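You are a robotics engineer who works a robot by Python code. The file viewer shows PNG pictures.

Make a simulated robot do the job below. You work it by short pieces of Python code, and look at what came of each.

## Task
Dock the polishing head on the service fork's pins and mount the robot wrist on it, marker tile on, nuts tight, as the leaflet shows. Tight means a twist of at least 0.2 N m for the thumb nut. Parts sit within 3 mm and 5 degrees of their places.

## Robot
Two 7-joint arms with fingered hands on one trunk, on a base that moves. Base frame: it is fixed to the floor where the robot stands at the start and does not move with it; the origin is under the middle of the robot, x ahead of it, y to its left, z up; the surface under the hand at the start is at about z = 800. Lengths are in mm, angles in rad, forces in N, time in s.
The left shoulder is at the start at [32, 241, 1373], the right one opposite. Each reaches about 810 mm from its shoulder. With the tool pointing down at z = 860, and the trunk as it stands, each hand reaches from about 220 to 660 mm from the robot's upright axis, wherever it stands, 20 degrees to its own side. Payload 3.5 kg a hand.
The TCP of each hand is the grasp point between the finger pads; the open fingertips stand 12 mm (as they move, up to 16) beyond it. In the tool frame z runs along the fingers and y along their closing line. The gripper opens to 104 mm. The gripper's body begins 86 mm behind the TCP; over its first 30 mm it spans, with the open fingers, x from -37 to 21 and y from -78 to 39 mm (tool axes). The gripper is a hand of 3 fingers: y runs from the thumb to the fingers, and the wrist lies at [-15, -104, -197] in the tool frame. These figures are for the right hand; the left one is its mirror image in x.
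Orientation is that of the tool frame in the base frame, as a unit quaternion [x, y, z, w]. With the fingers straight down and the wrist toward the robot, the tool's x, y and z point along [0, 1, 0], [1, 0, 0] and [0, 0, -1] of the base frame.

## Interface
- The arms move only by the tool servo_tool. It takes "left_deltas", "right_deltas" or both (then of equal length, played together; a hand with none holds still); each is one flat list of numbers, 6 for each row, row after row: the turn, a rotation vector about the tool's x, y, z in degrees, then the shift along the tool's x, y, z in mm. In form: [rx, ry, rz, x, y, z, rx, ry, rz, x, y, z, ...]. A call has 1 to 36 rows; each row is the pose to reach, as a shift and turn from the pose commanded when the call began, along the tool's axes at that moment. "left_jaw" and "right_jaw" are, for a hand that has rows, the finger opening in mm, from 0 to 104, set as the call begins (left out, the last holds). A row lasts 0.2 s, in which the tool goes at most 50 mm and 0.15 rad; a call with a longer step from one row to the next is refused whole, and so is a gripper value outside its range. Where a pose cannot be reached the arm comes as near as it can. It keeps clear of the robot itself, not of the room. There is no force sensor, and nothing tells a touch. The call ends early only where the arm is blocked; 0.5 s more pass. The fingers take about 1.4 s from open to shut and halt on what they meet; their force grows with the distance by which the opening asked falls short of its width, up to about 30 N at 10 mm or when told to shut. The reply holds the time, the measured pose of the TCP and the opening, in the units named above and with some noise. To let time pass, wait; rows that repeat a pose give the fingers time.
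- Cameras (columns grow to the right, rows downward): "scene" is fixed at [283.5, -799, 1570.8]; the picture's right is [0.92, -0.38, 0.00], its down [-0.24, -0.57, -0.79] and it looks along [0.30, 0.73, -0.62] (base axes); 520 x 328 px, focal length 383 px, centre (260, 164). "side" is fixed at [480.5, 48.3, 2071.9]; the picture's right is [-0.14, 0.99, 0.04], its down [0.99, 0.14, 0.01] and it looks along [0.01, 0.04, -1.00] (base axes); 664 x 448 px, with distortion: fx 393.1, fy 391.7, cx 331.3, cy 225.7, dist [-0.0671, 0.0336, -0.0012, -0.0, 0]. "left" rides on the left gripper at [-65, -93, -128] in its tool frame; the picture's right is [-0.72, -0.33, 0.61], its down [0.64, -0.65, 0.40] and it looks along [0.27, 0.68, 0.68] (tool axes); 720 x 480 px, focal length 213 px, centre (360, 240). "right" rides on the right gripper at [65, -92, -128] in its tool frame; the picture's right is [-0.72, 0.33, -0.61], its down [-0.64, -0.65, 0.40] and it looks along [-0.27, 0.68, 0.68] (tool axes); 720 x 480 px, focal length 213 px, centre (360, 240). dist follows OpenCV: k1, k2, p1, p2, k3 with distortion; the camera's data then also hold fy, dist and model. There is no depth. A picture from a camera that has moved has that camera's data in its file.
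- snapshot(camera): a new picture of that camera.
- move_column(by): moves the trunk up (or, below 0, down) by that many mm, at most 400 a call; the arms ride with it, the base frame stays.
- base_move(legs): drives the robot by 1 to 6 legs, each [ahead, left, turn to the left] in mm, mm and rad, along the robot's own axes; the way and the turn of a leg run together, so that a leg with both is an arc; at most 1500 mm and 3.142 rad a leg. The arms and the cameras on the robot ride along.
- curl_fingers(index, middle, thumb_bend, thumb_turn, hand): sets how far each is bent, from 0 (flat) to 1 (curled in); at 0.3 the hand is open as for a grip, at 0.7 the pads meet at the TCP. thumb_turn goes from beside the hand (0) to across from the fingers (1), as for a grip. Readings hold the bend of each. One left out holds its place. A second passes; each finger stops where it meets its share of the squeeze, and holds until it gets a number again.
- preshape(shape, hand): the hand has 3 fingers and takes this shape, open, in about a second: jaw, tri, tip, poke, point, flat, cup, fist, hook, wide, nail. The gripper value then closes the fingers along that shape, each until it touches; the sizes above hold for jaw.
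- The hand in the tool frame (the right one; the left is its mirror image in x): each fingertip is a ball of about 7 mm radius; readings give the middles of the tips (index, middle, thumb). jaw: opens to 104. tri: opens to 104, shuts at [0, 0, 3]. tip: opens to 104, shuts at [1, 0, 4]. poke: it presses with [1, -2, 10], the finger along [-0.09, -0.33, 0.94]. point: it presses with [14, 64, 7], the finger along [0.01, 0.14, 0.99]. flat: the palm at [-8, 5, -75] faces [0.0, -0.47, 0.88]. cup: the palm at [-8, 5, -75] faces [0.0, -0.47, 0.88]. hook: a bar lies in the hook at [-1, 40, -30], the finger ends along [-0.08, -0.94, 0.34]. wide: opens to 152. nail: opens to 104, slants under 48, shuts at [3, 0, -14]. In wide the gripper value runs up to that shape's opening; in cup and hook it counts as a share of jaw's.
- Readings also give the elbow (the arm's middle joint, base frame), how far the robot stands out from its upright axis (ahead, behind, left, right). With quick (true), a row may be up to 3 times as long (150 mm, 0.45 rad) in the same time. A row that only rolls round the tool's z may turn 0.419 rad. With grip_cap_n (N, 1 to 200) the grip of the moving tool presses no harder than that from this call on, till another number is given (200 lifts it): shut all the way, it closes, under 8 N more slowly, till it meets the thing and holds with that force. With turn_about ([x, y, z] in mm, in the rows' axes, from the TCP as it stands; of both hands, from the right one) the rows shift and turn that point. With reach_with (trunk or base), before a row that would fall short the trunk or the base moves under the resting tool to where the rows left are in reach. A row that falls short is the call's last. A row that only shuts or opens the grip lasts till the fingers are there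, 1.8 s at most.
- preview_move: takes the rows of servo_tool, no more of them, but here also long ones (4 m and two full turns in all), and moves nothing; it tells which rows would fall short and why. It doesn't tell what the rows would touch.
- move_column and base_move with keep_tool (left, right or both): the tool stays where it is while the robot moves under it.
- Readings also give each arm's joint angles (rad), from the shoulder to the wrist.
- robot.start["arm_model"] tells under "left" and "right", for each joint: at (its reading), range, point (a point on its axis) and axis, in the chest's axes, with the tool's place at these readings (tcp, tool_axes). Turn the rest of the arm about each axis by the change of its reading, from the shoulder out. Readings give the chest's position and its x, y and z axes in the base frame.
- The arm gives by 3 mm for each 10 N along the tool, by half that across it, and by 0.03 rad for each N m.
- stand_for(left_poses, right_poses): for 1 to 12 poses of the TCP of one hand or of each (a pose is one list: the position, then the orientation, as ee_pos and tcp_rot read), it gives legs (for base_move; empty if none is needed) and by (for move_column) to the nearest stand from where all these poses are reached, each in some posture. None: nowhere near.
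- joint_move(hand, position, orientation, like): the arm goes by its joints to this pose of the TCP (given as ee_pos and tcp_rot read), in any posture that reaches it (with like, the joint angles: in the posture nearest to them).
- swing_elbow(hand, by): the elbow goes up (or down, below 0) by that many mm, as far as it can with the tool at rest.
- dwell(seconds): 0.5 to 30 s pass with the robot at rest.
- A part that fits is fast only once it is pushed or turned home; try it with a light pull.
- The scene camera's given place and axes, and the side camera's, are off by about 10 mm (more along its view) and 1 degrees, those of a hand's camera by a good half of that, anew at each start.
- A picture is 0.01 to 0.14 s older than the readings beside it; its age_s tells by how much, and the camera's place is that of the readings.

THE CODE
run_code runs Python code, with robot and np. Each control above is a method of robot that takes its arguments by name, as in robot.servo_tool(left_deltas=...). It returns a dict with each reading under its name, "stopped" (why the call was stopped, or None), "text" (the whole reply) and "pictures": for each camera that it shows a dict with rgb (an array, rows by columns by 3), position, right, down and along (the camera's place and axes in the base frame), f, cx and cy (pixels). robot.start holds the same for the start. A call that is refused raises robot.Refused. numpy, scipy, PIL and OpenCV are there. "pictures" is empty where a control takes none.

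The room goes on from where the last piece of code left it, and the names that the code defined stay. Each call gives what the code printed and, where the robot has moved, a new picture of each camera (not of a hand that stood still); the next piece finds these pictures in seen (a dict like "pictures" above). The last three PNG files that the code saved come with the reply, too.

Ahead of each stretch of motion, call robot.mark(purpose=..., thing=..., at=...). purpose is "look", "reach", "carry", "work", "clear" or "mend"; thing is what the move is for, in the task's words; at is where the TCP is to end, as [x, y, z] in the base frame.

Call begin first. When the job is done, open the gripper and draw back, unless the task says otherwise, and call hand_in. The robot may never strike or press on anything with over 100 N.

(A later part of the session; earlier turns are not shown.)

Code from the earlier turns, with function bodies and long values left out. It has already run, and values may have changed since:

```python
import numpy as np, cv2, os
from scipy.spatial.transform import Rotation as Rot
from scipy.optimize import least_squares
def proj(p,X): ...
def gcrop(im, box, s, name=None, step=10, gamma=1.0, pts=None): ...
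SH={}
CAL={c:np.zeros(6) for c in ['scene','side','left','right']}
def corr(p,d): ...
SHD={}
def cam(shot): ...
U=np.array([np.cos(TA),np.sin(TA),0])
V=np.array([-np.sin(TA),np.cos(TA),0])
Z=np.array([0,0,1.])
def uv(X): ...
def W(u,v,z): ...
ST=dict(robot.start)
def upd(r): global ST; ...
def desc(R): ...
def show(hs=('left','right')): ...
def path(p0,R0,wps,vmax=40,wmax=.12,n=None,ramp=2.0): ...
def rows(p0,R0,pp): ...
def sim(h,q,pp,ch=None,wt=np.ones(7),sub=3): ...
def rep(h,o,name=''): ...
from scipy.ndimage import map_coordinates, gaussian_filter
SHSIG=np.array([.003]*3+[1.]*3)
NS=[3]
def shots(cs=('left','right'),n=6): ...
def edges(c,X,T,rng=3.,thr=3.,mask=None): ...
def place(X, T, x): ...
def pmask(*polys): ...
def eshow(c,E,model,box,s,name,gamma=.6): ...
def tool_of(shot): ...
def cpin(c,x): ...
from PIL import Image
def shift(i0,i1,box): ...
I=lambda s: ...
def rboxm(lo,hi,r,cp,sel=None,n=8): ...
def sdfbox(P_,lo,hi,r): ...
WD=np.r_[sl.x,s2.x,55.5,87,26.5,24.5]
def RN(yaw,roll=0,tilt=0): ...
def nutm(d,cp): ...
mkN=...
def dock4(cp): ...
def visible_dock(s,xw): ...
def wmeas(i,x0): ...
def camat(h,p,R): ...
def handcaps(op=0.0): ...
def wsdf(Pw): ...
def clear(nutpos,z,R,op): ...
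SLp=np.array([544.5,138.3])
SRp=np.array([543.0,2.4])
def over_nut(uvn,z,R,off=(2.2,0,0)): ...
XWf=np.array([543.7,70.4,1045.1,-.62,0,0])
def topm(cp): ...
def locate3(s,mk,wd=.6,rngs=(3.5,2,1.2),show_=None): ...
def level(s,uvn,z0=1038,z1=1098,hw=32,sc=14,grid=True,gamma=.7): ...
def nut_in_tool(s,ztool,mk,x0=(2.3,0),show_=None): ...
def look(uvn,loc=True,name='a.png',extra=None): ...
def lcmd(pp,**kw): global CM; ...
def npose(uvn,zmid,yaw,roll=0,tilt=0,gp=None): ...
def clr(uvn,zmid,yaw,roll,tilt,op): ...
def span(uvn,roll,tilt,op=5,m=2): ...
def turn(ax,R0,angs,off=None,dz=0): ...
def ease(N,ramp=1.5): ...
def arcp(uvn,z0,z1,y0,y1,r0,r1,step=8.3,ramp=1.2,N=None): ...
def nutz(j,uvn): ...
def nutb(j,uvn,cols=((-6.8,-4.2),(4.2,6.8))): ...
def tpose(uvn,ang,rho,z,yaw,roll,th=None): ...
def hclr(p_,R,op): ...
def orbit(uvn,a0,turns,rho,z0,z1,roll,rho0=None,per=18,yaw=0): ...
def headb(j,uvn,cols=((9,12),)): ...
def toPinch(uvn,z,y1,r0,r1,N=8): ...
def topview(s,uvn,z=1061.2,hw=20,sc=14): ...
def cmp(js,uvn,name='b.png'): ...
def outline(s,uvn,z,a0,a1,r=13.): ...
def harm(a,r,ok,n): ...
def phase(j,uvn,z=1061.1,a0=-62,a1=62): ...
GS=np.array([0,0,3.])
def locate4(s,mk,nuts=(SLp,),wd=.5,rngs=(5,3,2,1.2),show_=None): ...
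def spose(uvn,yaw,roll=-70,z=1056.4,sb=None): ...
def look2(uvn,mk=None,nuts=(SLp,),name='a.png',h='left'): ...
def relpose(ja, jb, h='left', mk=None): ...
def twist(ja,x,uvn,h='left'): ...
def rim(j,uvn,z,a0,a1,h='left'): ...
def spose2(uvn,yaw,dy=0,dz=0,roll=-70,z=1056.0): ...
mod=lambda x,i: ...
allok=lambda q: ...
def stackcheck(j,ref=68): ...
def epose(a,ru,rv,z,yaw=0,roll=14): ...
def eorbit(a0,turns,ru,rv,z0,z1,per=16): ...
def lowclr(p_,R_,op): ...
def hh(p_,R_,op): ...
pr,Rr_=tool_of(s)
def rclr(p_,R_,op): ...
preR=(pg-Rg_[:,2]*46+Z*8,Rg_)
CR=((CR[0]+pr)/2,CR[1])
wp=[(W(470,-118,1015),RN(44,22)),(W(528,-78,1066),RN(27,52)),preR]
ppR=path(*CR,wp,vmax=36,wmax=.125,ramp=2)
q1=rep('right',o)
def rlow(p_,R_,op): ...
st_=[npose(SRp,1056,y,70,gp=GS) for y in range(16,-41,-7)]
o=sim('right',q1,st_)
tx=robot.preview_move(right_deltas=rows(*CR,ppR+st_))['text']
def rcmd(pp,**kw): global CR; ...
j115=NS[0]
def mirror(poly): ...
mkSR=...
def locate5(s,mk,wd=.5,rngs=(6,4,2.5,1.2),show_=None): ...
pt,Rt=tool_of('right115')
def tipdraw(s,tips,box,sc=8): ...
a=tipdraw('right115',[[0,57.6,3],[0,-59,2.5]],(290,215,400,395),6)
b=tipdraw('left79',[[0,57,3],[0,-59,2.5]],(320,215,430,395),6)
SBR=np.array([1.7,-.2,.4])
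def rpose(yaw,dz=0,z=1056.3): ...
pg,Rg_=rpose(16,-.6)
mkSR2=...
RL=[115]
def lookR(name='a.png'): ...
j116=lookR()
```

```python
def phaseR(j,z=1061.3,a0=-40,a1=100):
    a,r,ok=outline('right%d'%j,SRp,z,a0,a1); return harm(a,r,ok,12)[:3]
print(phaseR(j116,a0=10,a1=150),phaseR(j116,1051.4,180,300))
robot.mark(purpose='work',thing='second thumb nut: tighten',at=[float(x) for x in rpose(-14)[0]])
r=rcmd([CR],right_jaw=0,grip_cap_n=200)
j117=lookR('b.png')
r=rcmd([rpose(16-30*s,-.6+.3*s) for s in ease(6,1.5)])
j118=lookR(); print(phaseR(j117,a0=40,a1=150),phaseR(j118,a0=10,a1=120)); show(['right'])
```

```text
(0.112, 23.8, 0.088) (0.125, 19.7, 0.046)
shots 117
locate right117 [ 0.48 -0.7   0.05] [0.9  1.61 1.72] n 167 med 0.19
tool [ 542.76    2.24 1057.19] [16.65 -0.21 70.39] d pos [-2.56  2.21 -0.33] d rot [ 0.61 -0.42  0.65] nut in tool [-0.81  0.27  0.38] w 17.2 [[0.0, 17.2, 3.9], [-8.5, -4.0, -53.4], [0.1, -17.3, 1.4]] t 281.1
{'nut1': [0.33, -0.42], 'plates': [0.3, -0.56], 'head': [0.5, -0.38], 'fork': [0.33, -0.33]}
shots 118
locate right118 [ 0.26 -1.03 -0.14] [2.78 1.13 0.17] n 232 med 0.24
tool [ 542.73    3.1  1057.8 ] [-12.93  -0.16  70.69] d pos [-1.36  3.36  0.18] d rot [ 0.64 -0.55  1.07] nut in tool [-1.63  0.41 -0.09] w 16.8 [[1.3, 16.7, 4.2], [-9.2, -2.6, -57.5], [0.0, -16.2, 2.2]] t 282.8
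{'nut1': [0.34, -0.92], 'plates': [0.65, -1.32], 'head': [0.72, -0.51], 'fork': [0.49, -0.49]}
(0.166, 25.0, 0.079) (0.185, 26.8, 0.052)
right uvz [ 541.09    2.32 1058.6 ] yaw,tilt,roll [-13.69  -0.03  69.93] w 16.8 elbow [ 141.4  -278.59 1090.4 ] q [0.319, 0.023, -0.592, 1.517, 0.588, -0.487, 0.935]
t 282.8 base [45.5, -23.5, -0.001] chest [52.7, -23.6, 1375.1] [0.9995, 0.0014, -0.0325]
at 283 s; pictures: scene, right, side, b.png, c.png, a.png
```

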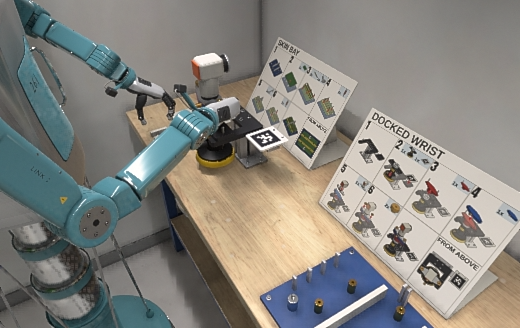

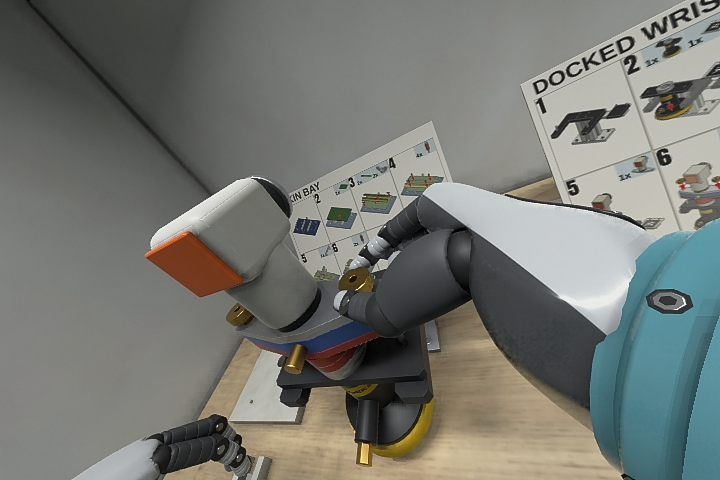

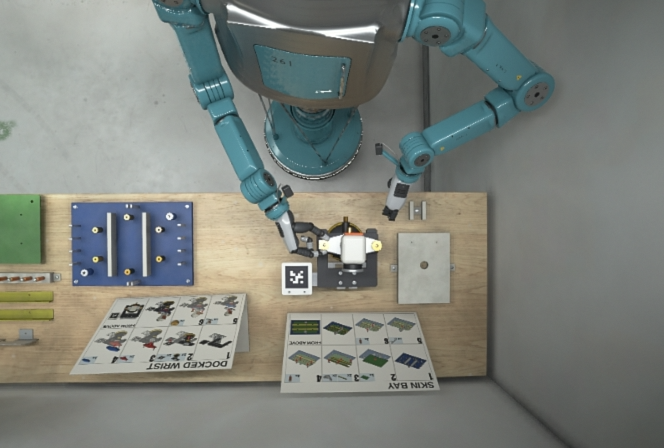

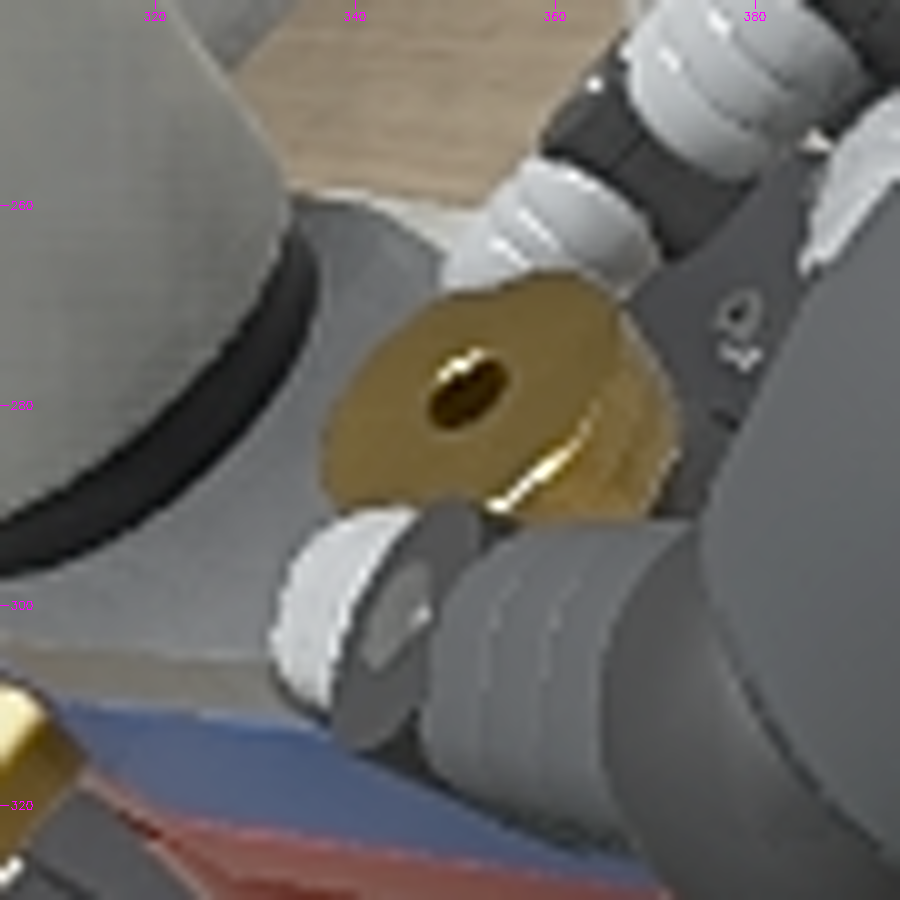

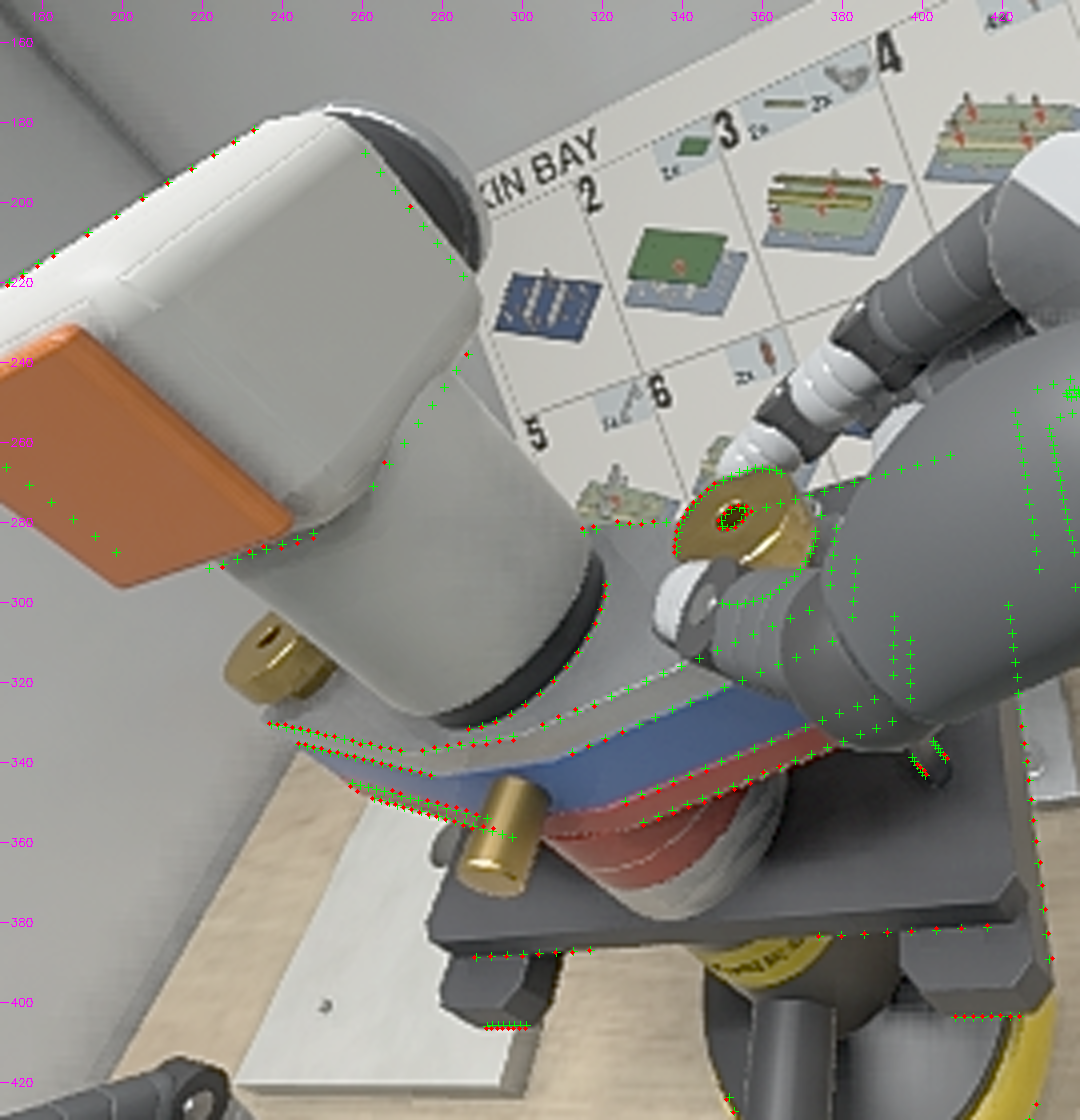

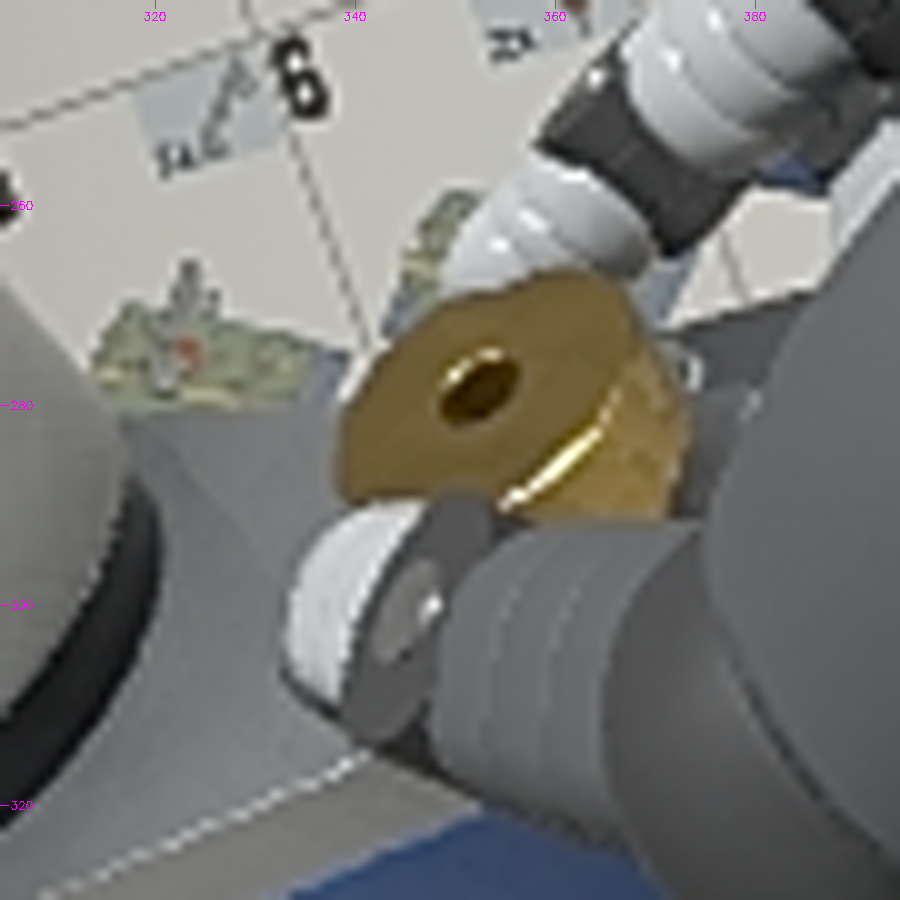

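```python
def unroll(j,a0=150,a1=330,sc=8,uvn=SRp,h='right'):
    c=cam(h+'%d'%j); a,z=np.meshgrid(np.radians(np.arange(a0,a1,1/sc)),np.arange(1061.5,1050.8,-.06)); P_=W(uvn[0],uvn[1],0)+12.8*(np.cos(a)[...,None]*U+np.sin(a)[...,None]*V)+z[...,None]*Z
    q=proj(c,P_.reshape(-1,3)).reshape(*a.shape,2).astype(np.float32); g=c['rgb'].astype(np.float32)[...,:2].mean(2)
    im=cv2.remap(g,q[...,0],q[...,1],cv2.INTER_CUBIC); lo=gaussian_filter(im,(30,70)); o=np.clip(128+(im-lo)/lo*700,0,255).astype(np.uint8); o=np.dstack([o]*3).copy()
    for k in range(a0,a1,15): cv2.line(o,((k-a0)*sc,0),((k-a0)*sc,12),(255,0,255),1); cv2.putText(o,str(k),((k-a0)*sc+2,24),0,.45,(255,0,255),1)
    cv2.putText(o,str(j),(5,170),0,.7,(255,0,0),2); return o
Image.fromarray(np.vstack([unroll(k) for k in(115,116,117,118)])).save('a.png')
```

```text
at 283 s; pictures: a.png
```

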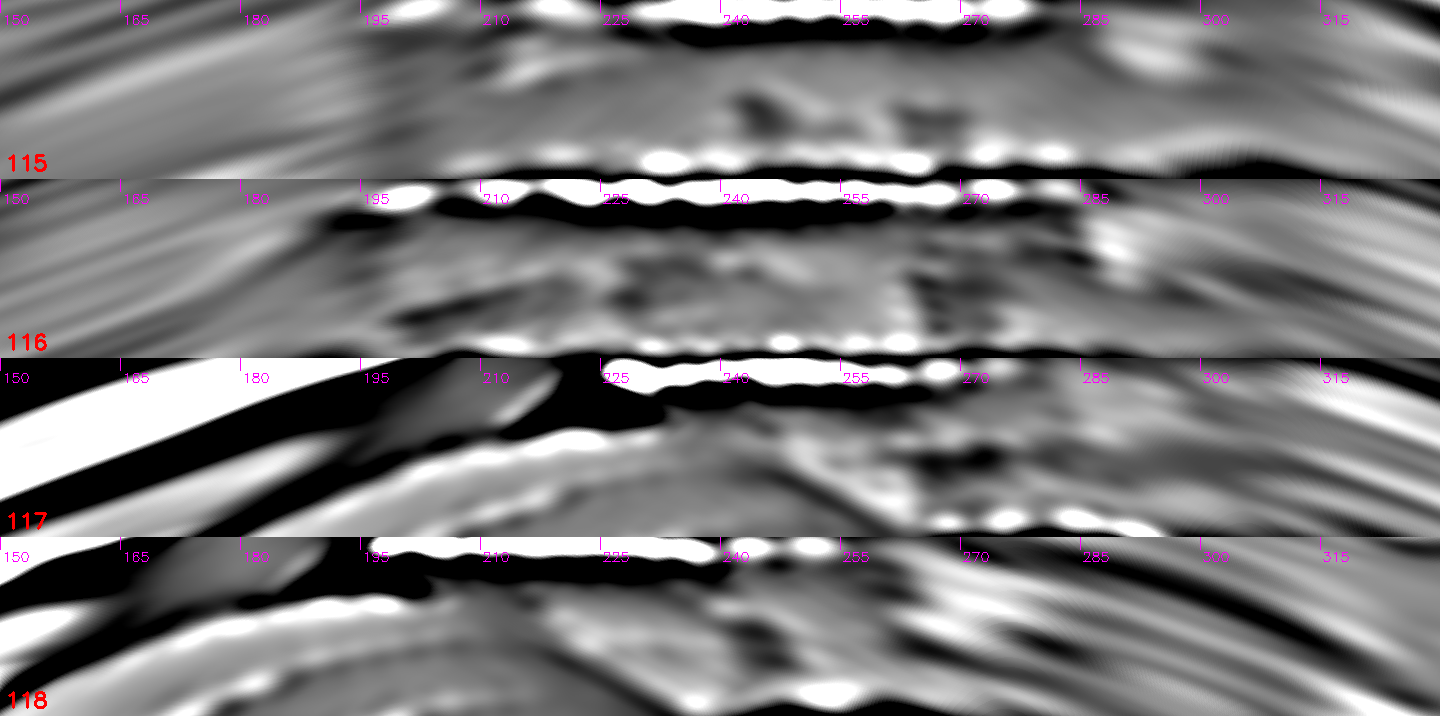

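```python
r=rcmd([rpose(-14-15*s,-.3+1.0*s) for s in ease(4,1.5)])
j119=lookR('b.png'); print(phaseR(j119,a0=-5,a1=105)); show(['right'])
r=rcmd([CR],right_jaw=38)
j120=lookR(); twist(j119,relpose(j119,j120,'right'),SRp,'right'); print(phaseR(j120,a0=-35,a1=105),phaseR(j120,1051.4,140,255))
```

```text
shots 119
locate right119 [ 0.32 -0.97 -0.03] [ 1.07  1.12 -0.15] n 235 med 0.26
tool [ 542.33    2.93 1058.07] [-27.68  -0.17  70.95] d pos [-0.69  3.77  0.1 ] d rot [ 0.71 -0.82  1.33] nut in tool [-1.73  0.83  0.43] w 17.0 [[1.3, 16.7, 4.2], [-9.2, -2.6, -57.5], [0.0, -16.2, 2.2]] t 285.1
{'nut1': [0.62, -1.19], 'plates': [0.92, -1.3], 'head': [1.16, -0.5], 'fork': [0.83, -0.57]}
(0.162, 13.2, 0.039)
right uvz [ 541.12    2.52 1058.6 ] yaw,tilt,roll [-28.35  -0.01  70.22] w 17.0 elbow [ 183.89 -331.92 1113.7 ] q [0.531, 0.218, -1.108, 1.595, -0.454, -0.63, 2.409]
t 285.1 base [45.5, -23.5, -0.001] chest [53.1, -23.2, 1375.4] [0.9995, 0.0014, -0.0327]
shots 120
locate right120 [ 0.33 -0.81 -0.03] [1.57 1.99 1.22] n 234 med 0.24
tool [ 540.98   -0.68 1058.38] [-28.36  -0.18  70.85] d pos [-2.04  0.16  0.41] d rot [ 0.6  -0.8   0.64] nut in tool [-0.76  0.29  4.15] w 36.4 [[-0.2, 25.6, 4.8], [-9.0, -5.0, -48.0], [-0.3, -27.6, 2.7]] t 286.6
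{'nut1': [-0.08, -0.25], 'plates': [0.06, -0.44], 'head': [0.19, -0.23], 'fork': [0.1, -0.14]}
rel 119 -> 120 rot deg [-0.09  0.1  -0.62] shift uvz [-1.25 -3.41  0.73] n 367 med 0.119
force on hand [ 3.  12.6 -0.9] M tcp 0.363 twist about nut 0.352
(0.183, 15.6, 0.043) (0.176, 15.3, 0.057)
at 287 s; pictures: scene, right, side, b.png, c.png, a.png
```

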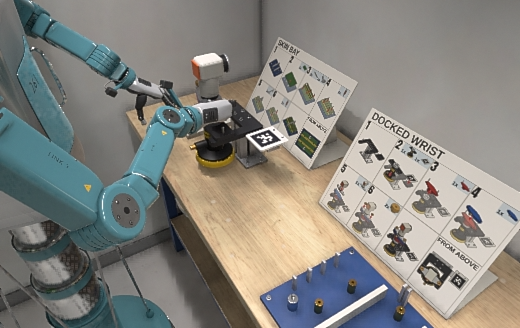

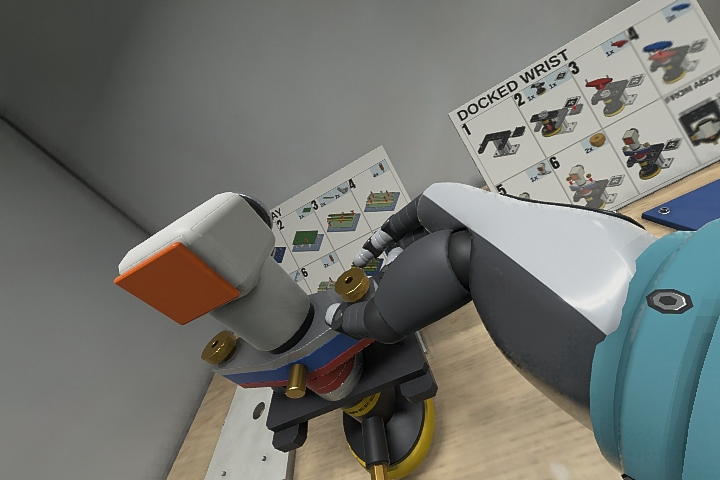

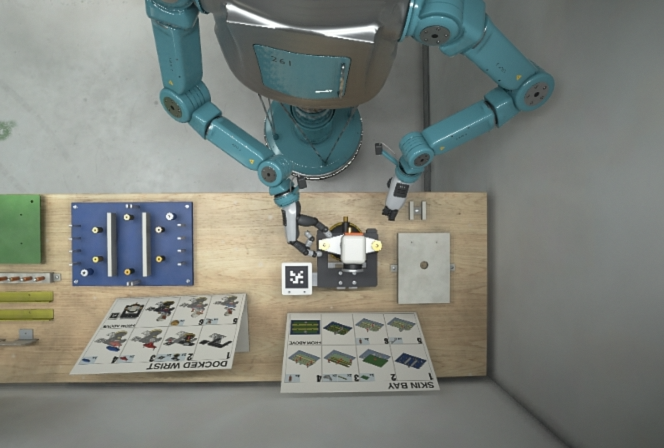

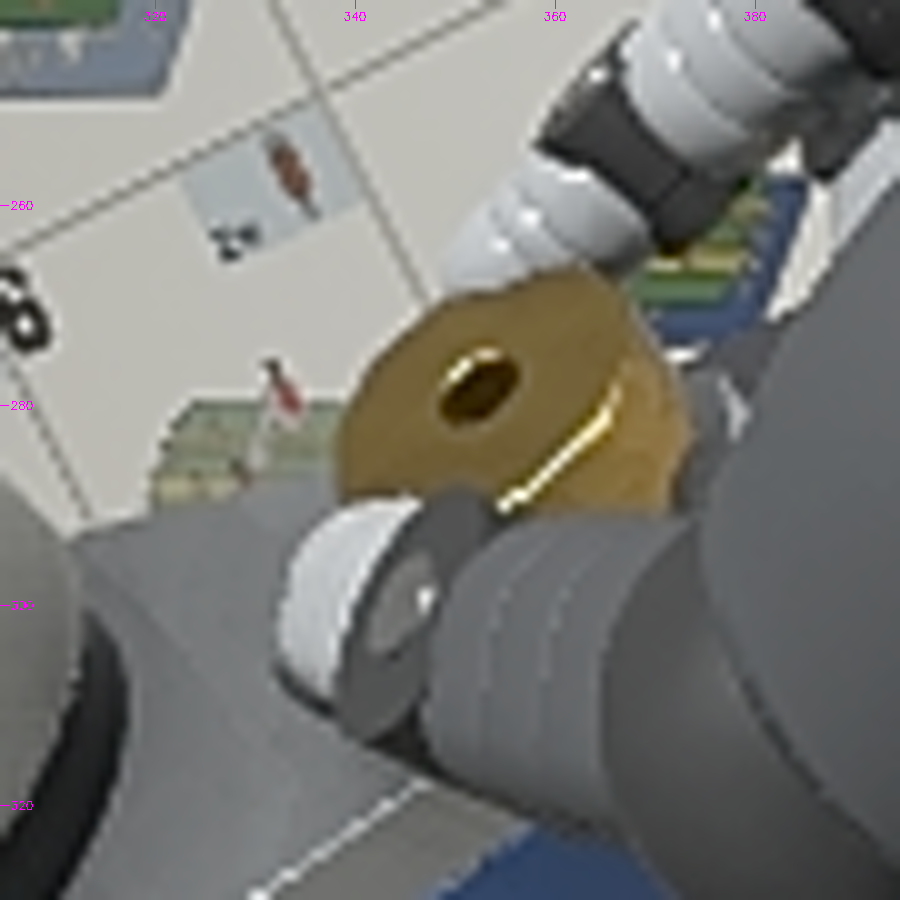

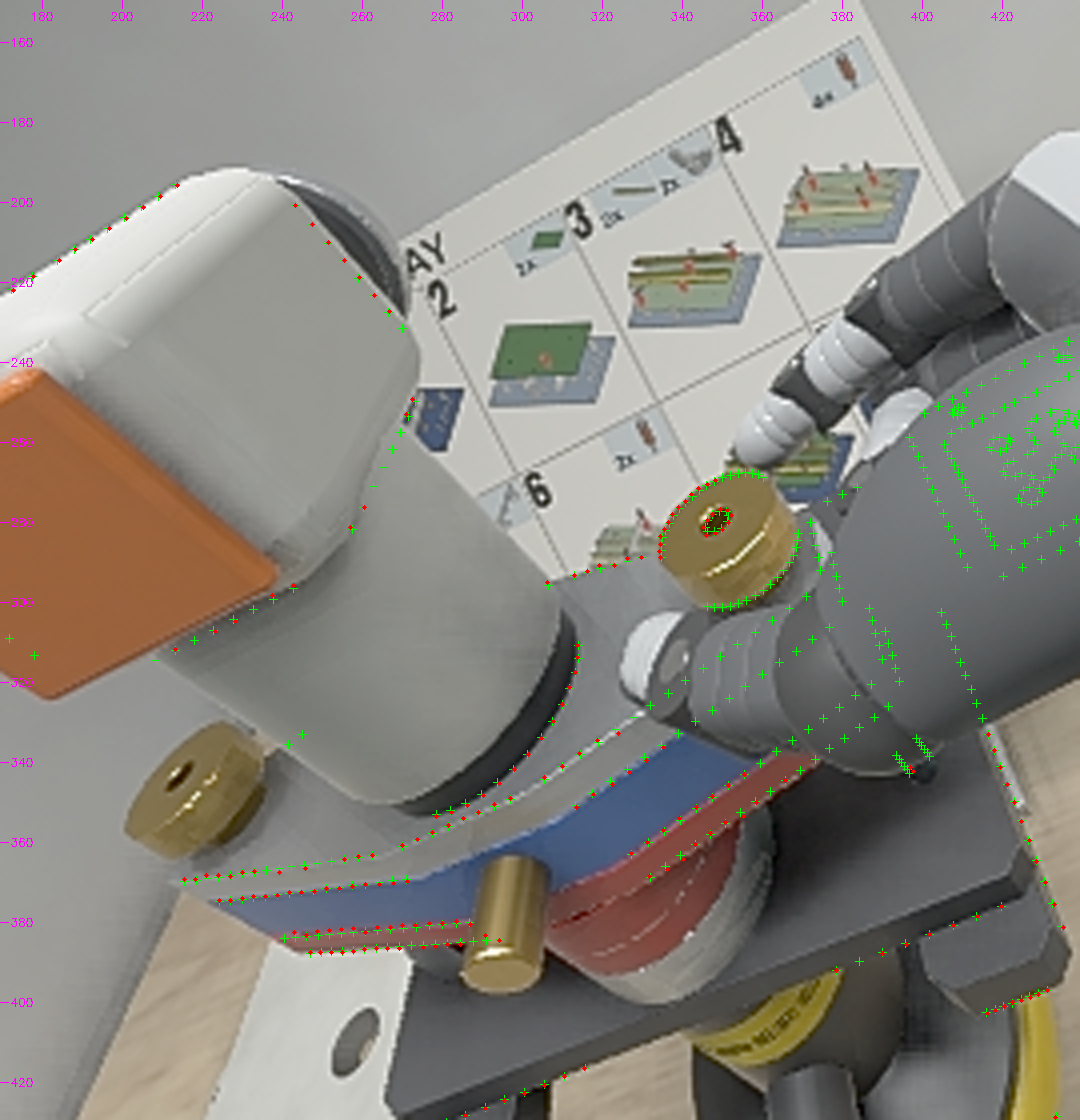

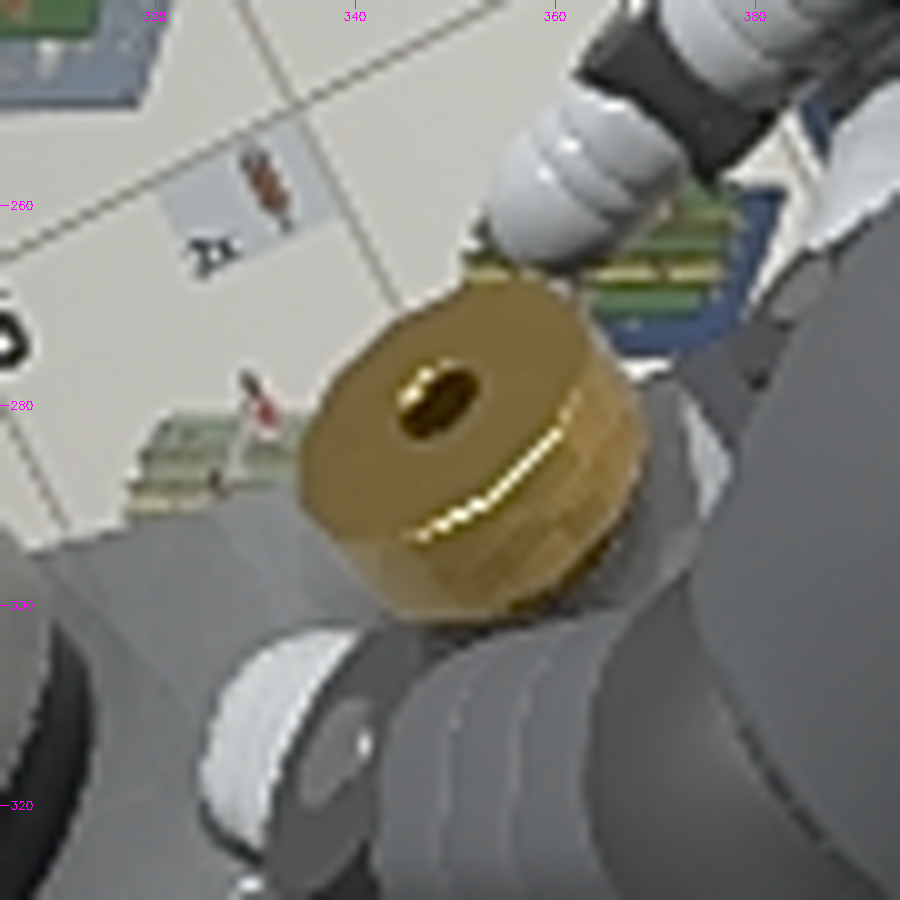

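```python
for j in(119,120):
    for z,a0,a1 in((1061.3,20,170),(1051.4,170,250)):
        a,r_,ok=outline('right%d'%j,SLp,z,a0,a1); print(j,z,harm(a,r_,ok,12)[:3])
for j in (102,95):
    print(j,[phase(j,SLp,a0=a0,a1=a1) for a0,a1 in((-70,50),(-60,30),(-40,50))],[phase(j,SLp,z=1051.2,a0=a0,a1=a1) for a0,a1 in((135,215),(150,240))])
for j in(114,115,116):
    for z,a0,a1 in((1061.3,-100,60),(1051.4,130,250)):
        try:
            if j==114:
                SHD['left114']=SHD['left113'].copy(); locate3('left114',mkN,rngs=(5,3,1.2)); a,r_,ok=outline('left114',SLp,z,a0,a1); print(j,z,harm(a,r_,ok,12)[:3])
        except Exception as e: print(e)
Image.fromarray(np.hstack([gcrop(I('right120'),(195,322,243,370),14,None,100,.8),gcrop(I('left114'),(238,66,286,114),14,None,100,.8)])).save('a.png')
```

```text
119 1061.3 (2.122, 3.9, 0.722)
119 1051.4 (0.269, 2.7, 0.111)
120 1061.3 (0.279, 12.7, 0.173)
120 1051.4 (0.196, 1.5, 0.061)
102 [(0.078, 12.7, 0.051), (0.093, 15.5, 0.028), (0.053, 12.3, 0.03)] [(0.584, 10.6, 0.355), (0.615, 7.3, 0.301)]
95 [(0.109, 27.7, 0.041), (0.136, 28.1, 0.028), (0.138, 28.0, 0.032)] [(0.104, 25.1, 0.057), (0.088, 27.9, 0.063)]
locate left114 [-0.02 -0.15 -0.01] [ 0.88 -0.09  1.45] n 366 med 0.3
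114 1061.3 (0.42, 10.5, 0.949)
locate left114 [-0.02 -0.15 -0.01] [ 0.88 -0.09  1.45] n 366 med 0.3
114 1051.4 (0.791, 17.2, 0.661)
at 287 s; pictures: a.png
```

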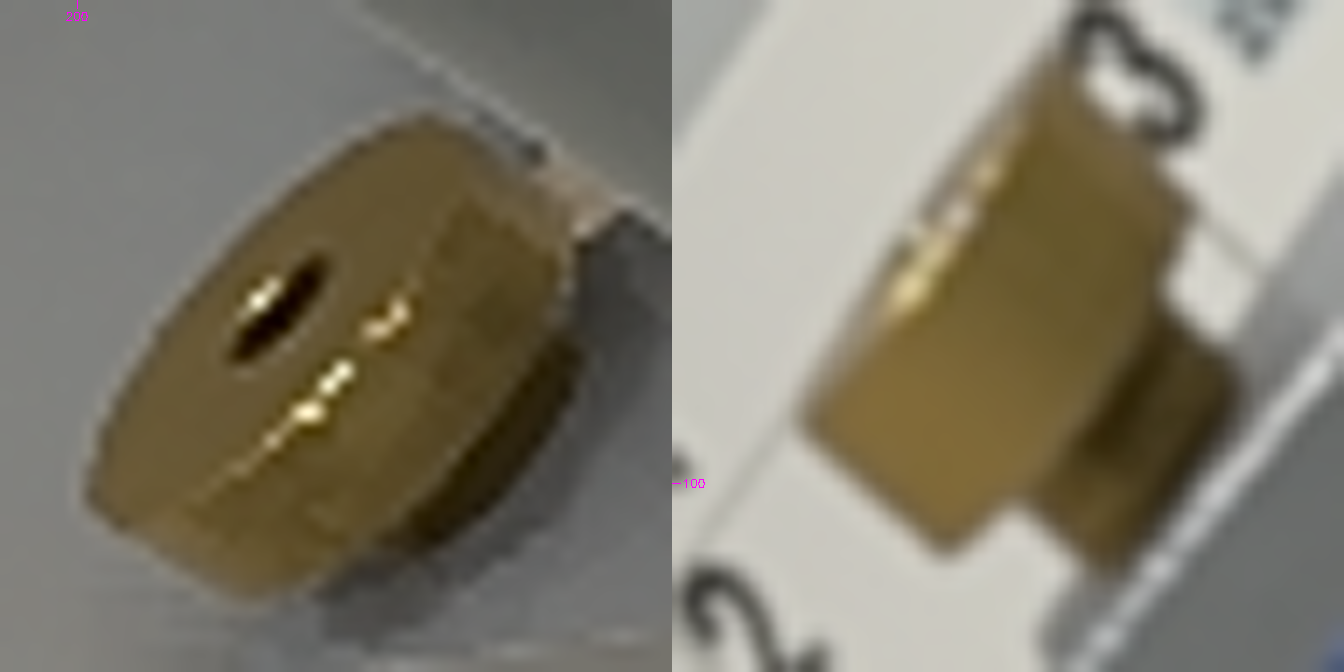

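```python
zz=CR[1][:,2]; tg=CR[0]-zz*125-Z*10
pp=path(*CR,[(CR[0]-zz*35,CR[1]),(tg,RN(-20,62))],vmax=32,wmax=.12,ramp=2)
print(len(pp),uv(tg),[rclr(*p,min(26,10+7.5*(k+1))) for k,p in enumerate(pp)]); tx=robot.preview_move(right_deltas=rows(*CR,pp))['text']; print(tx)
assert tx.startswith('every') and min(rclr(*p,min(26,10+7.5*(k+1))) for k,p in enumerate(pp))>10
robot.mark(purpose='clear',thing='second thumb nut: let go and draw back',at=[float(x) for x in tg])
r=rcmd(pp,right_jaw=70); show()
j=NS[0]; shots(('left','right','scene','side'),6)
o={}
for nm,bx in dict(nut1=(246,70,280,108),plates=(290,70,370,110),head=(390,140,470,215),fork=(330,150,375,200),tile=(395,5,450,45),tray=(290,290,330,345)).items():
    try: o[nm]=shift(I('left114'),I('left%d'%j),bx)[0].tolist()
    except Exception: o[nm]=None
print(o)
Image.fromarray(gcrop(I('left%d'%j),(230,0,500,230),5,None,50,.7)).save('a.png')
Image.fromarray(gcrop(I('side%d'%j),(270,205,400,310),10,None,50,.8)).save('b.png')
Image.fromarray(gcrop(I('right%d'%j),(180,170,440,440),5,None,50,.7)).save('c.png')
```

```text
6 [ 486.07 -103.58 1090.72] [32.5, 54.5, 81.2, 108.4, 123.0, 129.5]
every row is in reach
right fingertips at the last pose, as now bent (base frame): [[520.0, -37.0, 1090.0], [480.0, -80.0, 1106.0], [468.0, -27.0, 1090.0]]
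left uvz [413.87 189.24 947.6 ] yaw,tilt,roll [-8.65 -0.24 -0.08] w 62.7 elbow [ 177.54  454.21 1220.  ] q [0.18, 1.094, -0.878, 2.206, 0.15, -1.047, 1.187]
right uvz [ 483.04 -104.64 1092.4 ] yaw,tilt,roll [-20.01   0.02  62.13] w 73.6 elbow [ 165.65 -469.62 1183.6 ] q [0.677, 0.71, -1.21, 2.033, -0.026, -0.658, 2.232]
t 288.2 base [45.5, -23.5, -0.001] chest [50.9, -26.0, 1374.5] [0.9995, 0.0013, -0.0319]
shots 121
{'nut1': [-0.08, -0.37], 'plates': [0.18, -0.75], 'head': [0.15, -0.21], 'fork': [0.09, -0.25], 'tile': [0.17, -0.38], 'tray': [-0.03, -0.03]}
at 288 s; pictures: scene, right, side, a.png, b.png, c.png
```

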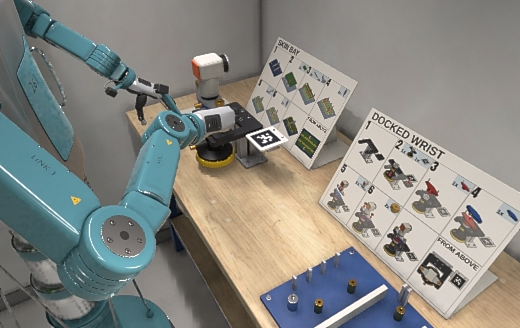

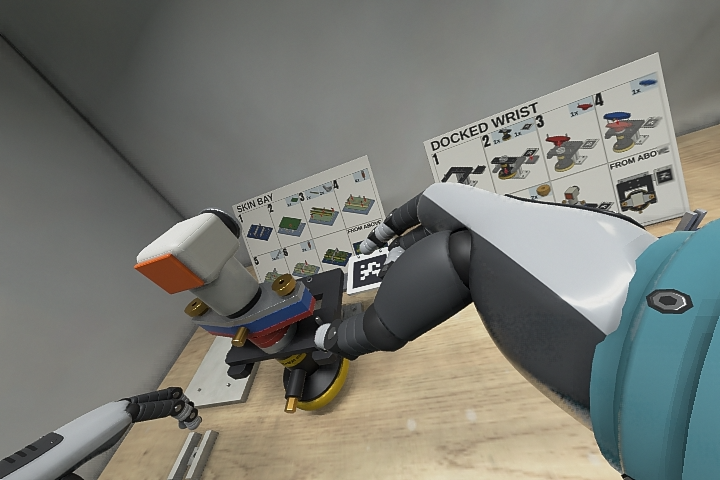

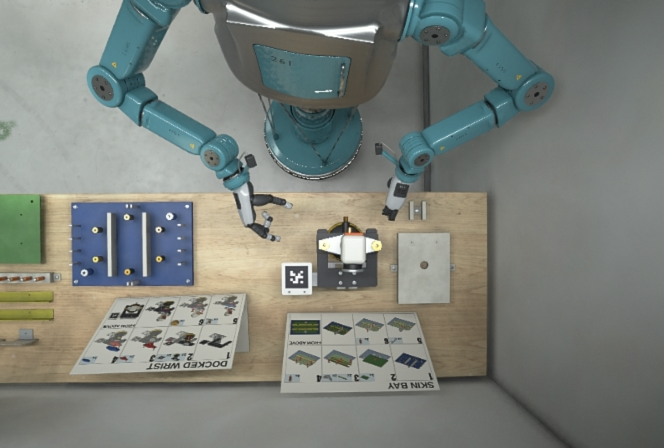

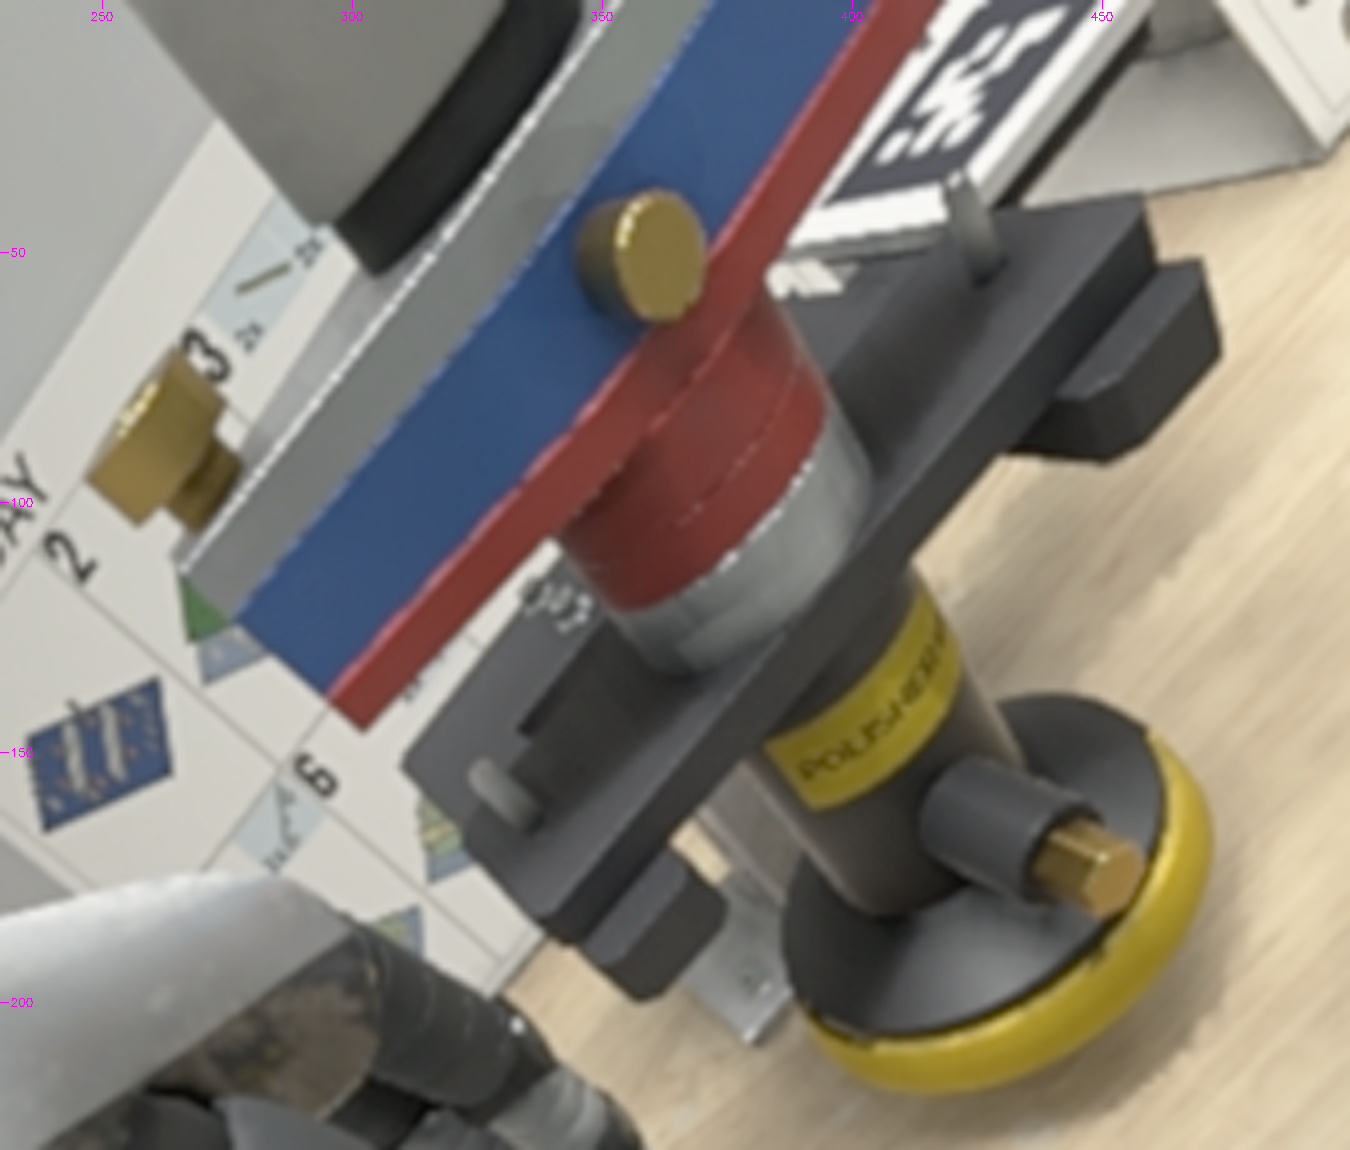

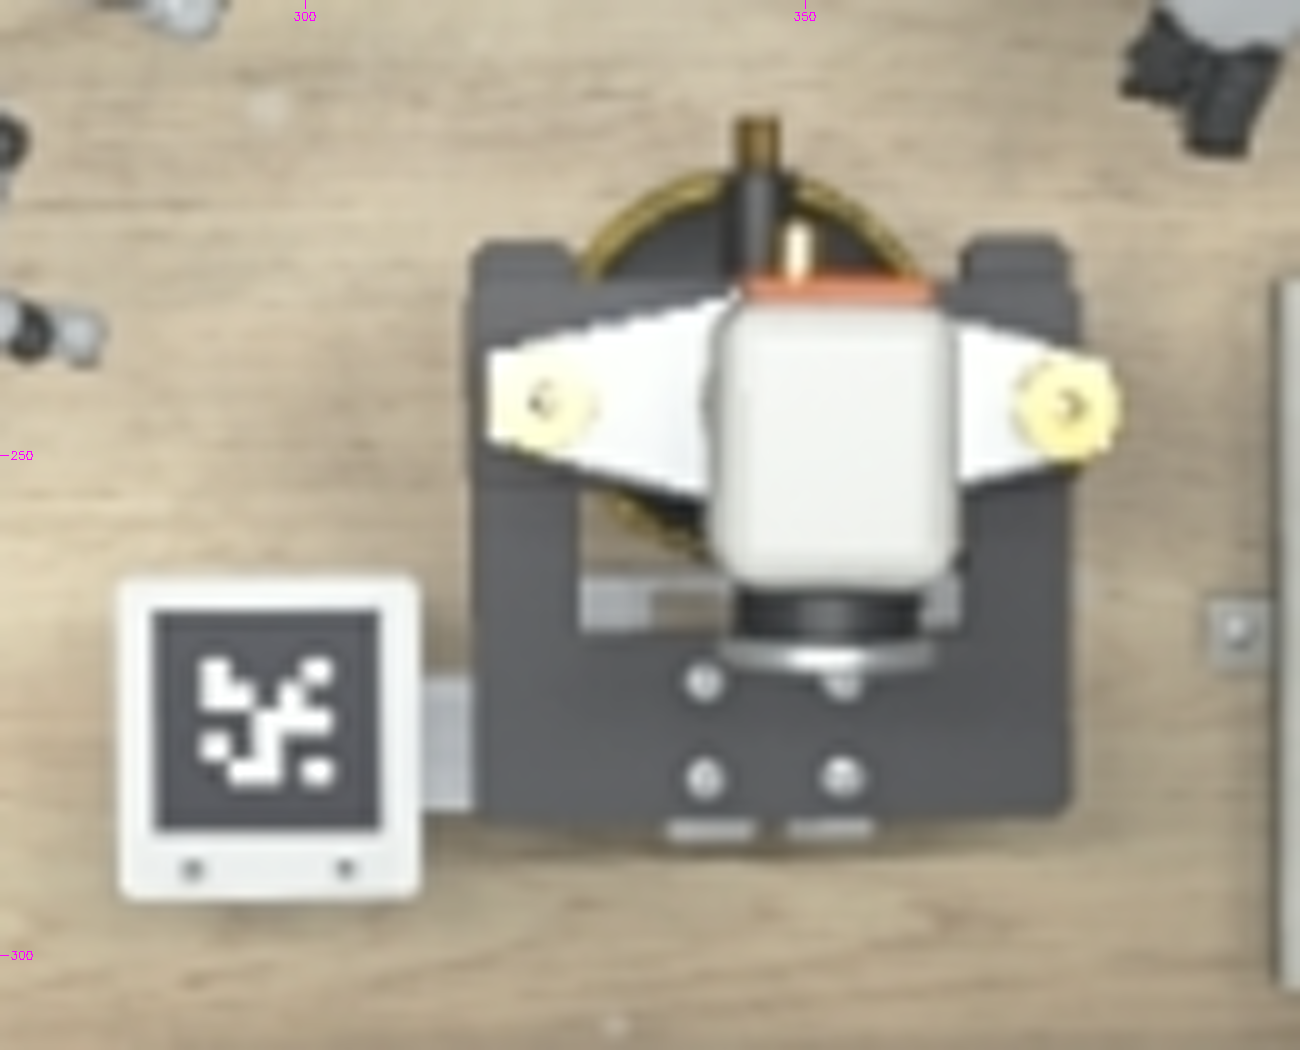

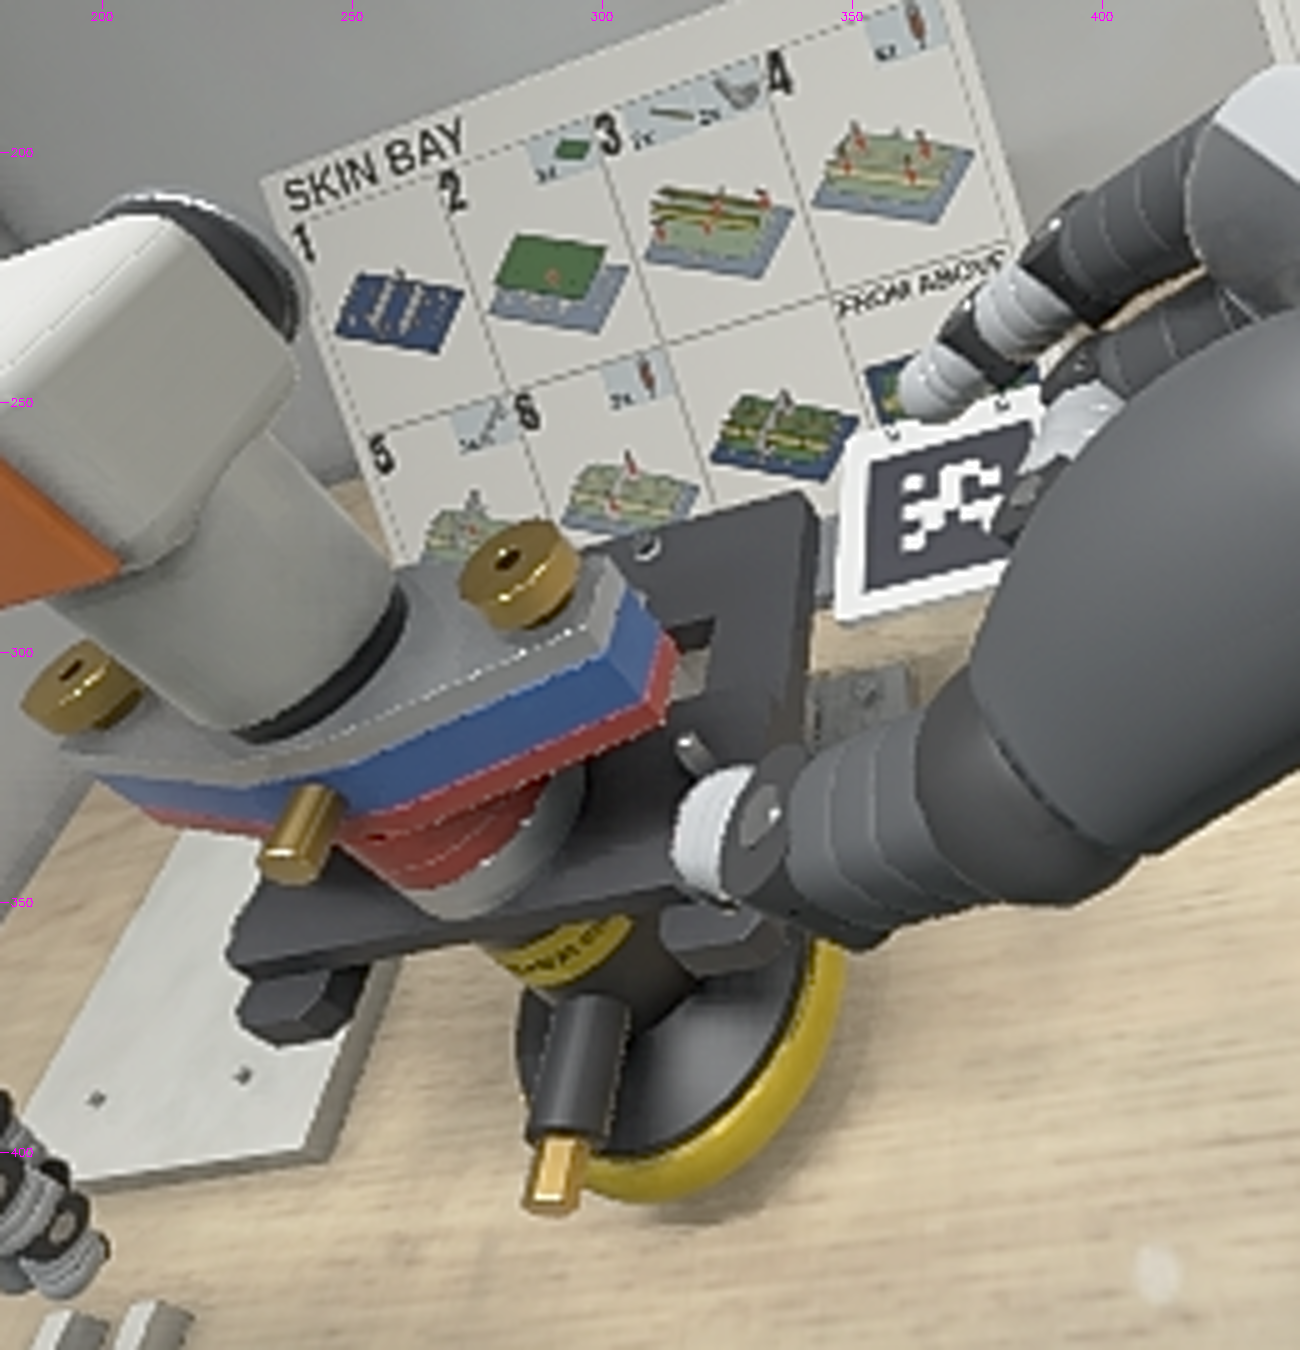

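```python
a=gcrop(I('right120'),(540,30,720,230),6,None,200,.8); b=gcrop(I('right121'),(590,70,690,230),7,None,200,.8)
h_=min(a.shape[0],b.shape[0]); Image.fromarray(np.hstack([a[:h_],b[:h_]])).save('a.png')
Image.fromarray(gcrop(I('scene121'),(320,190,490,310),8,None,200,.8)).save('b.png')
a=robot.start['pictures']['side']['rgb']; Image.fromarray(np.vstack([cv2.resize(a[170:410,0:500],None,fx=2.5,fy=2.5),cv2.resize(I('side121')[170:410,0:500],None,fx=2.5,fy=2.5)])).save('c.png')
```

```text
at 288 s; pictures: a.png, b.png, c.png
```

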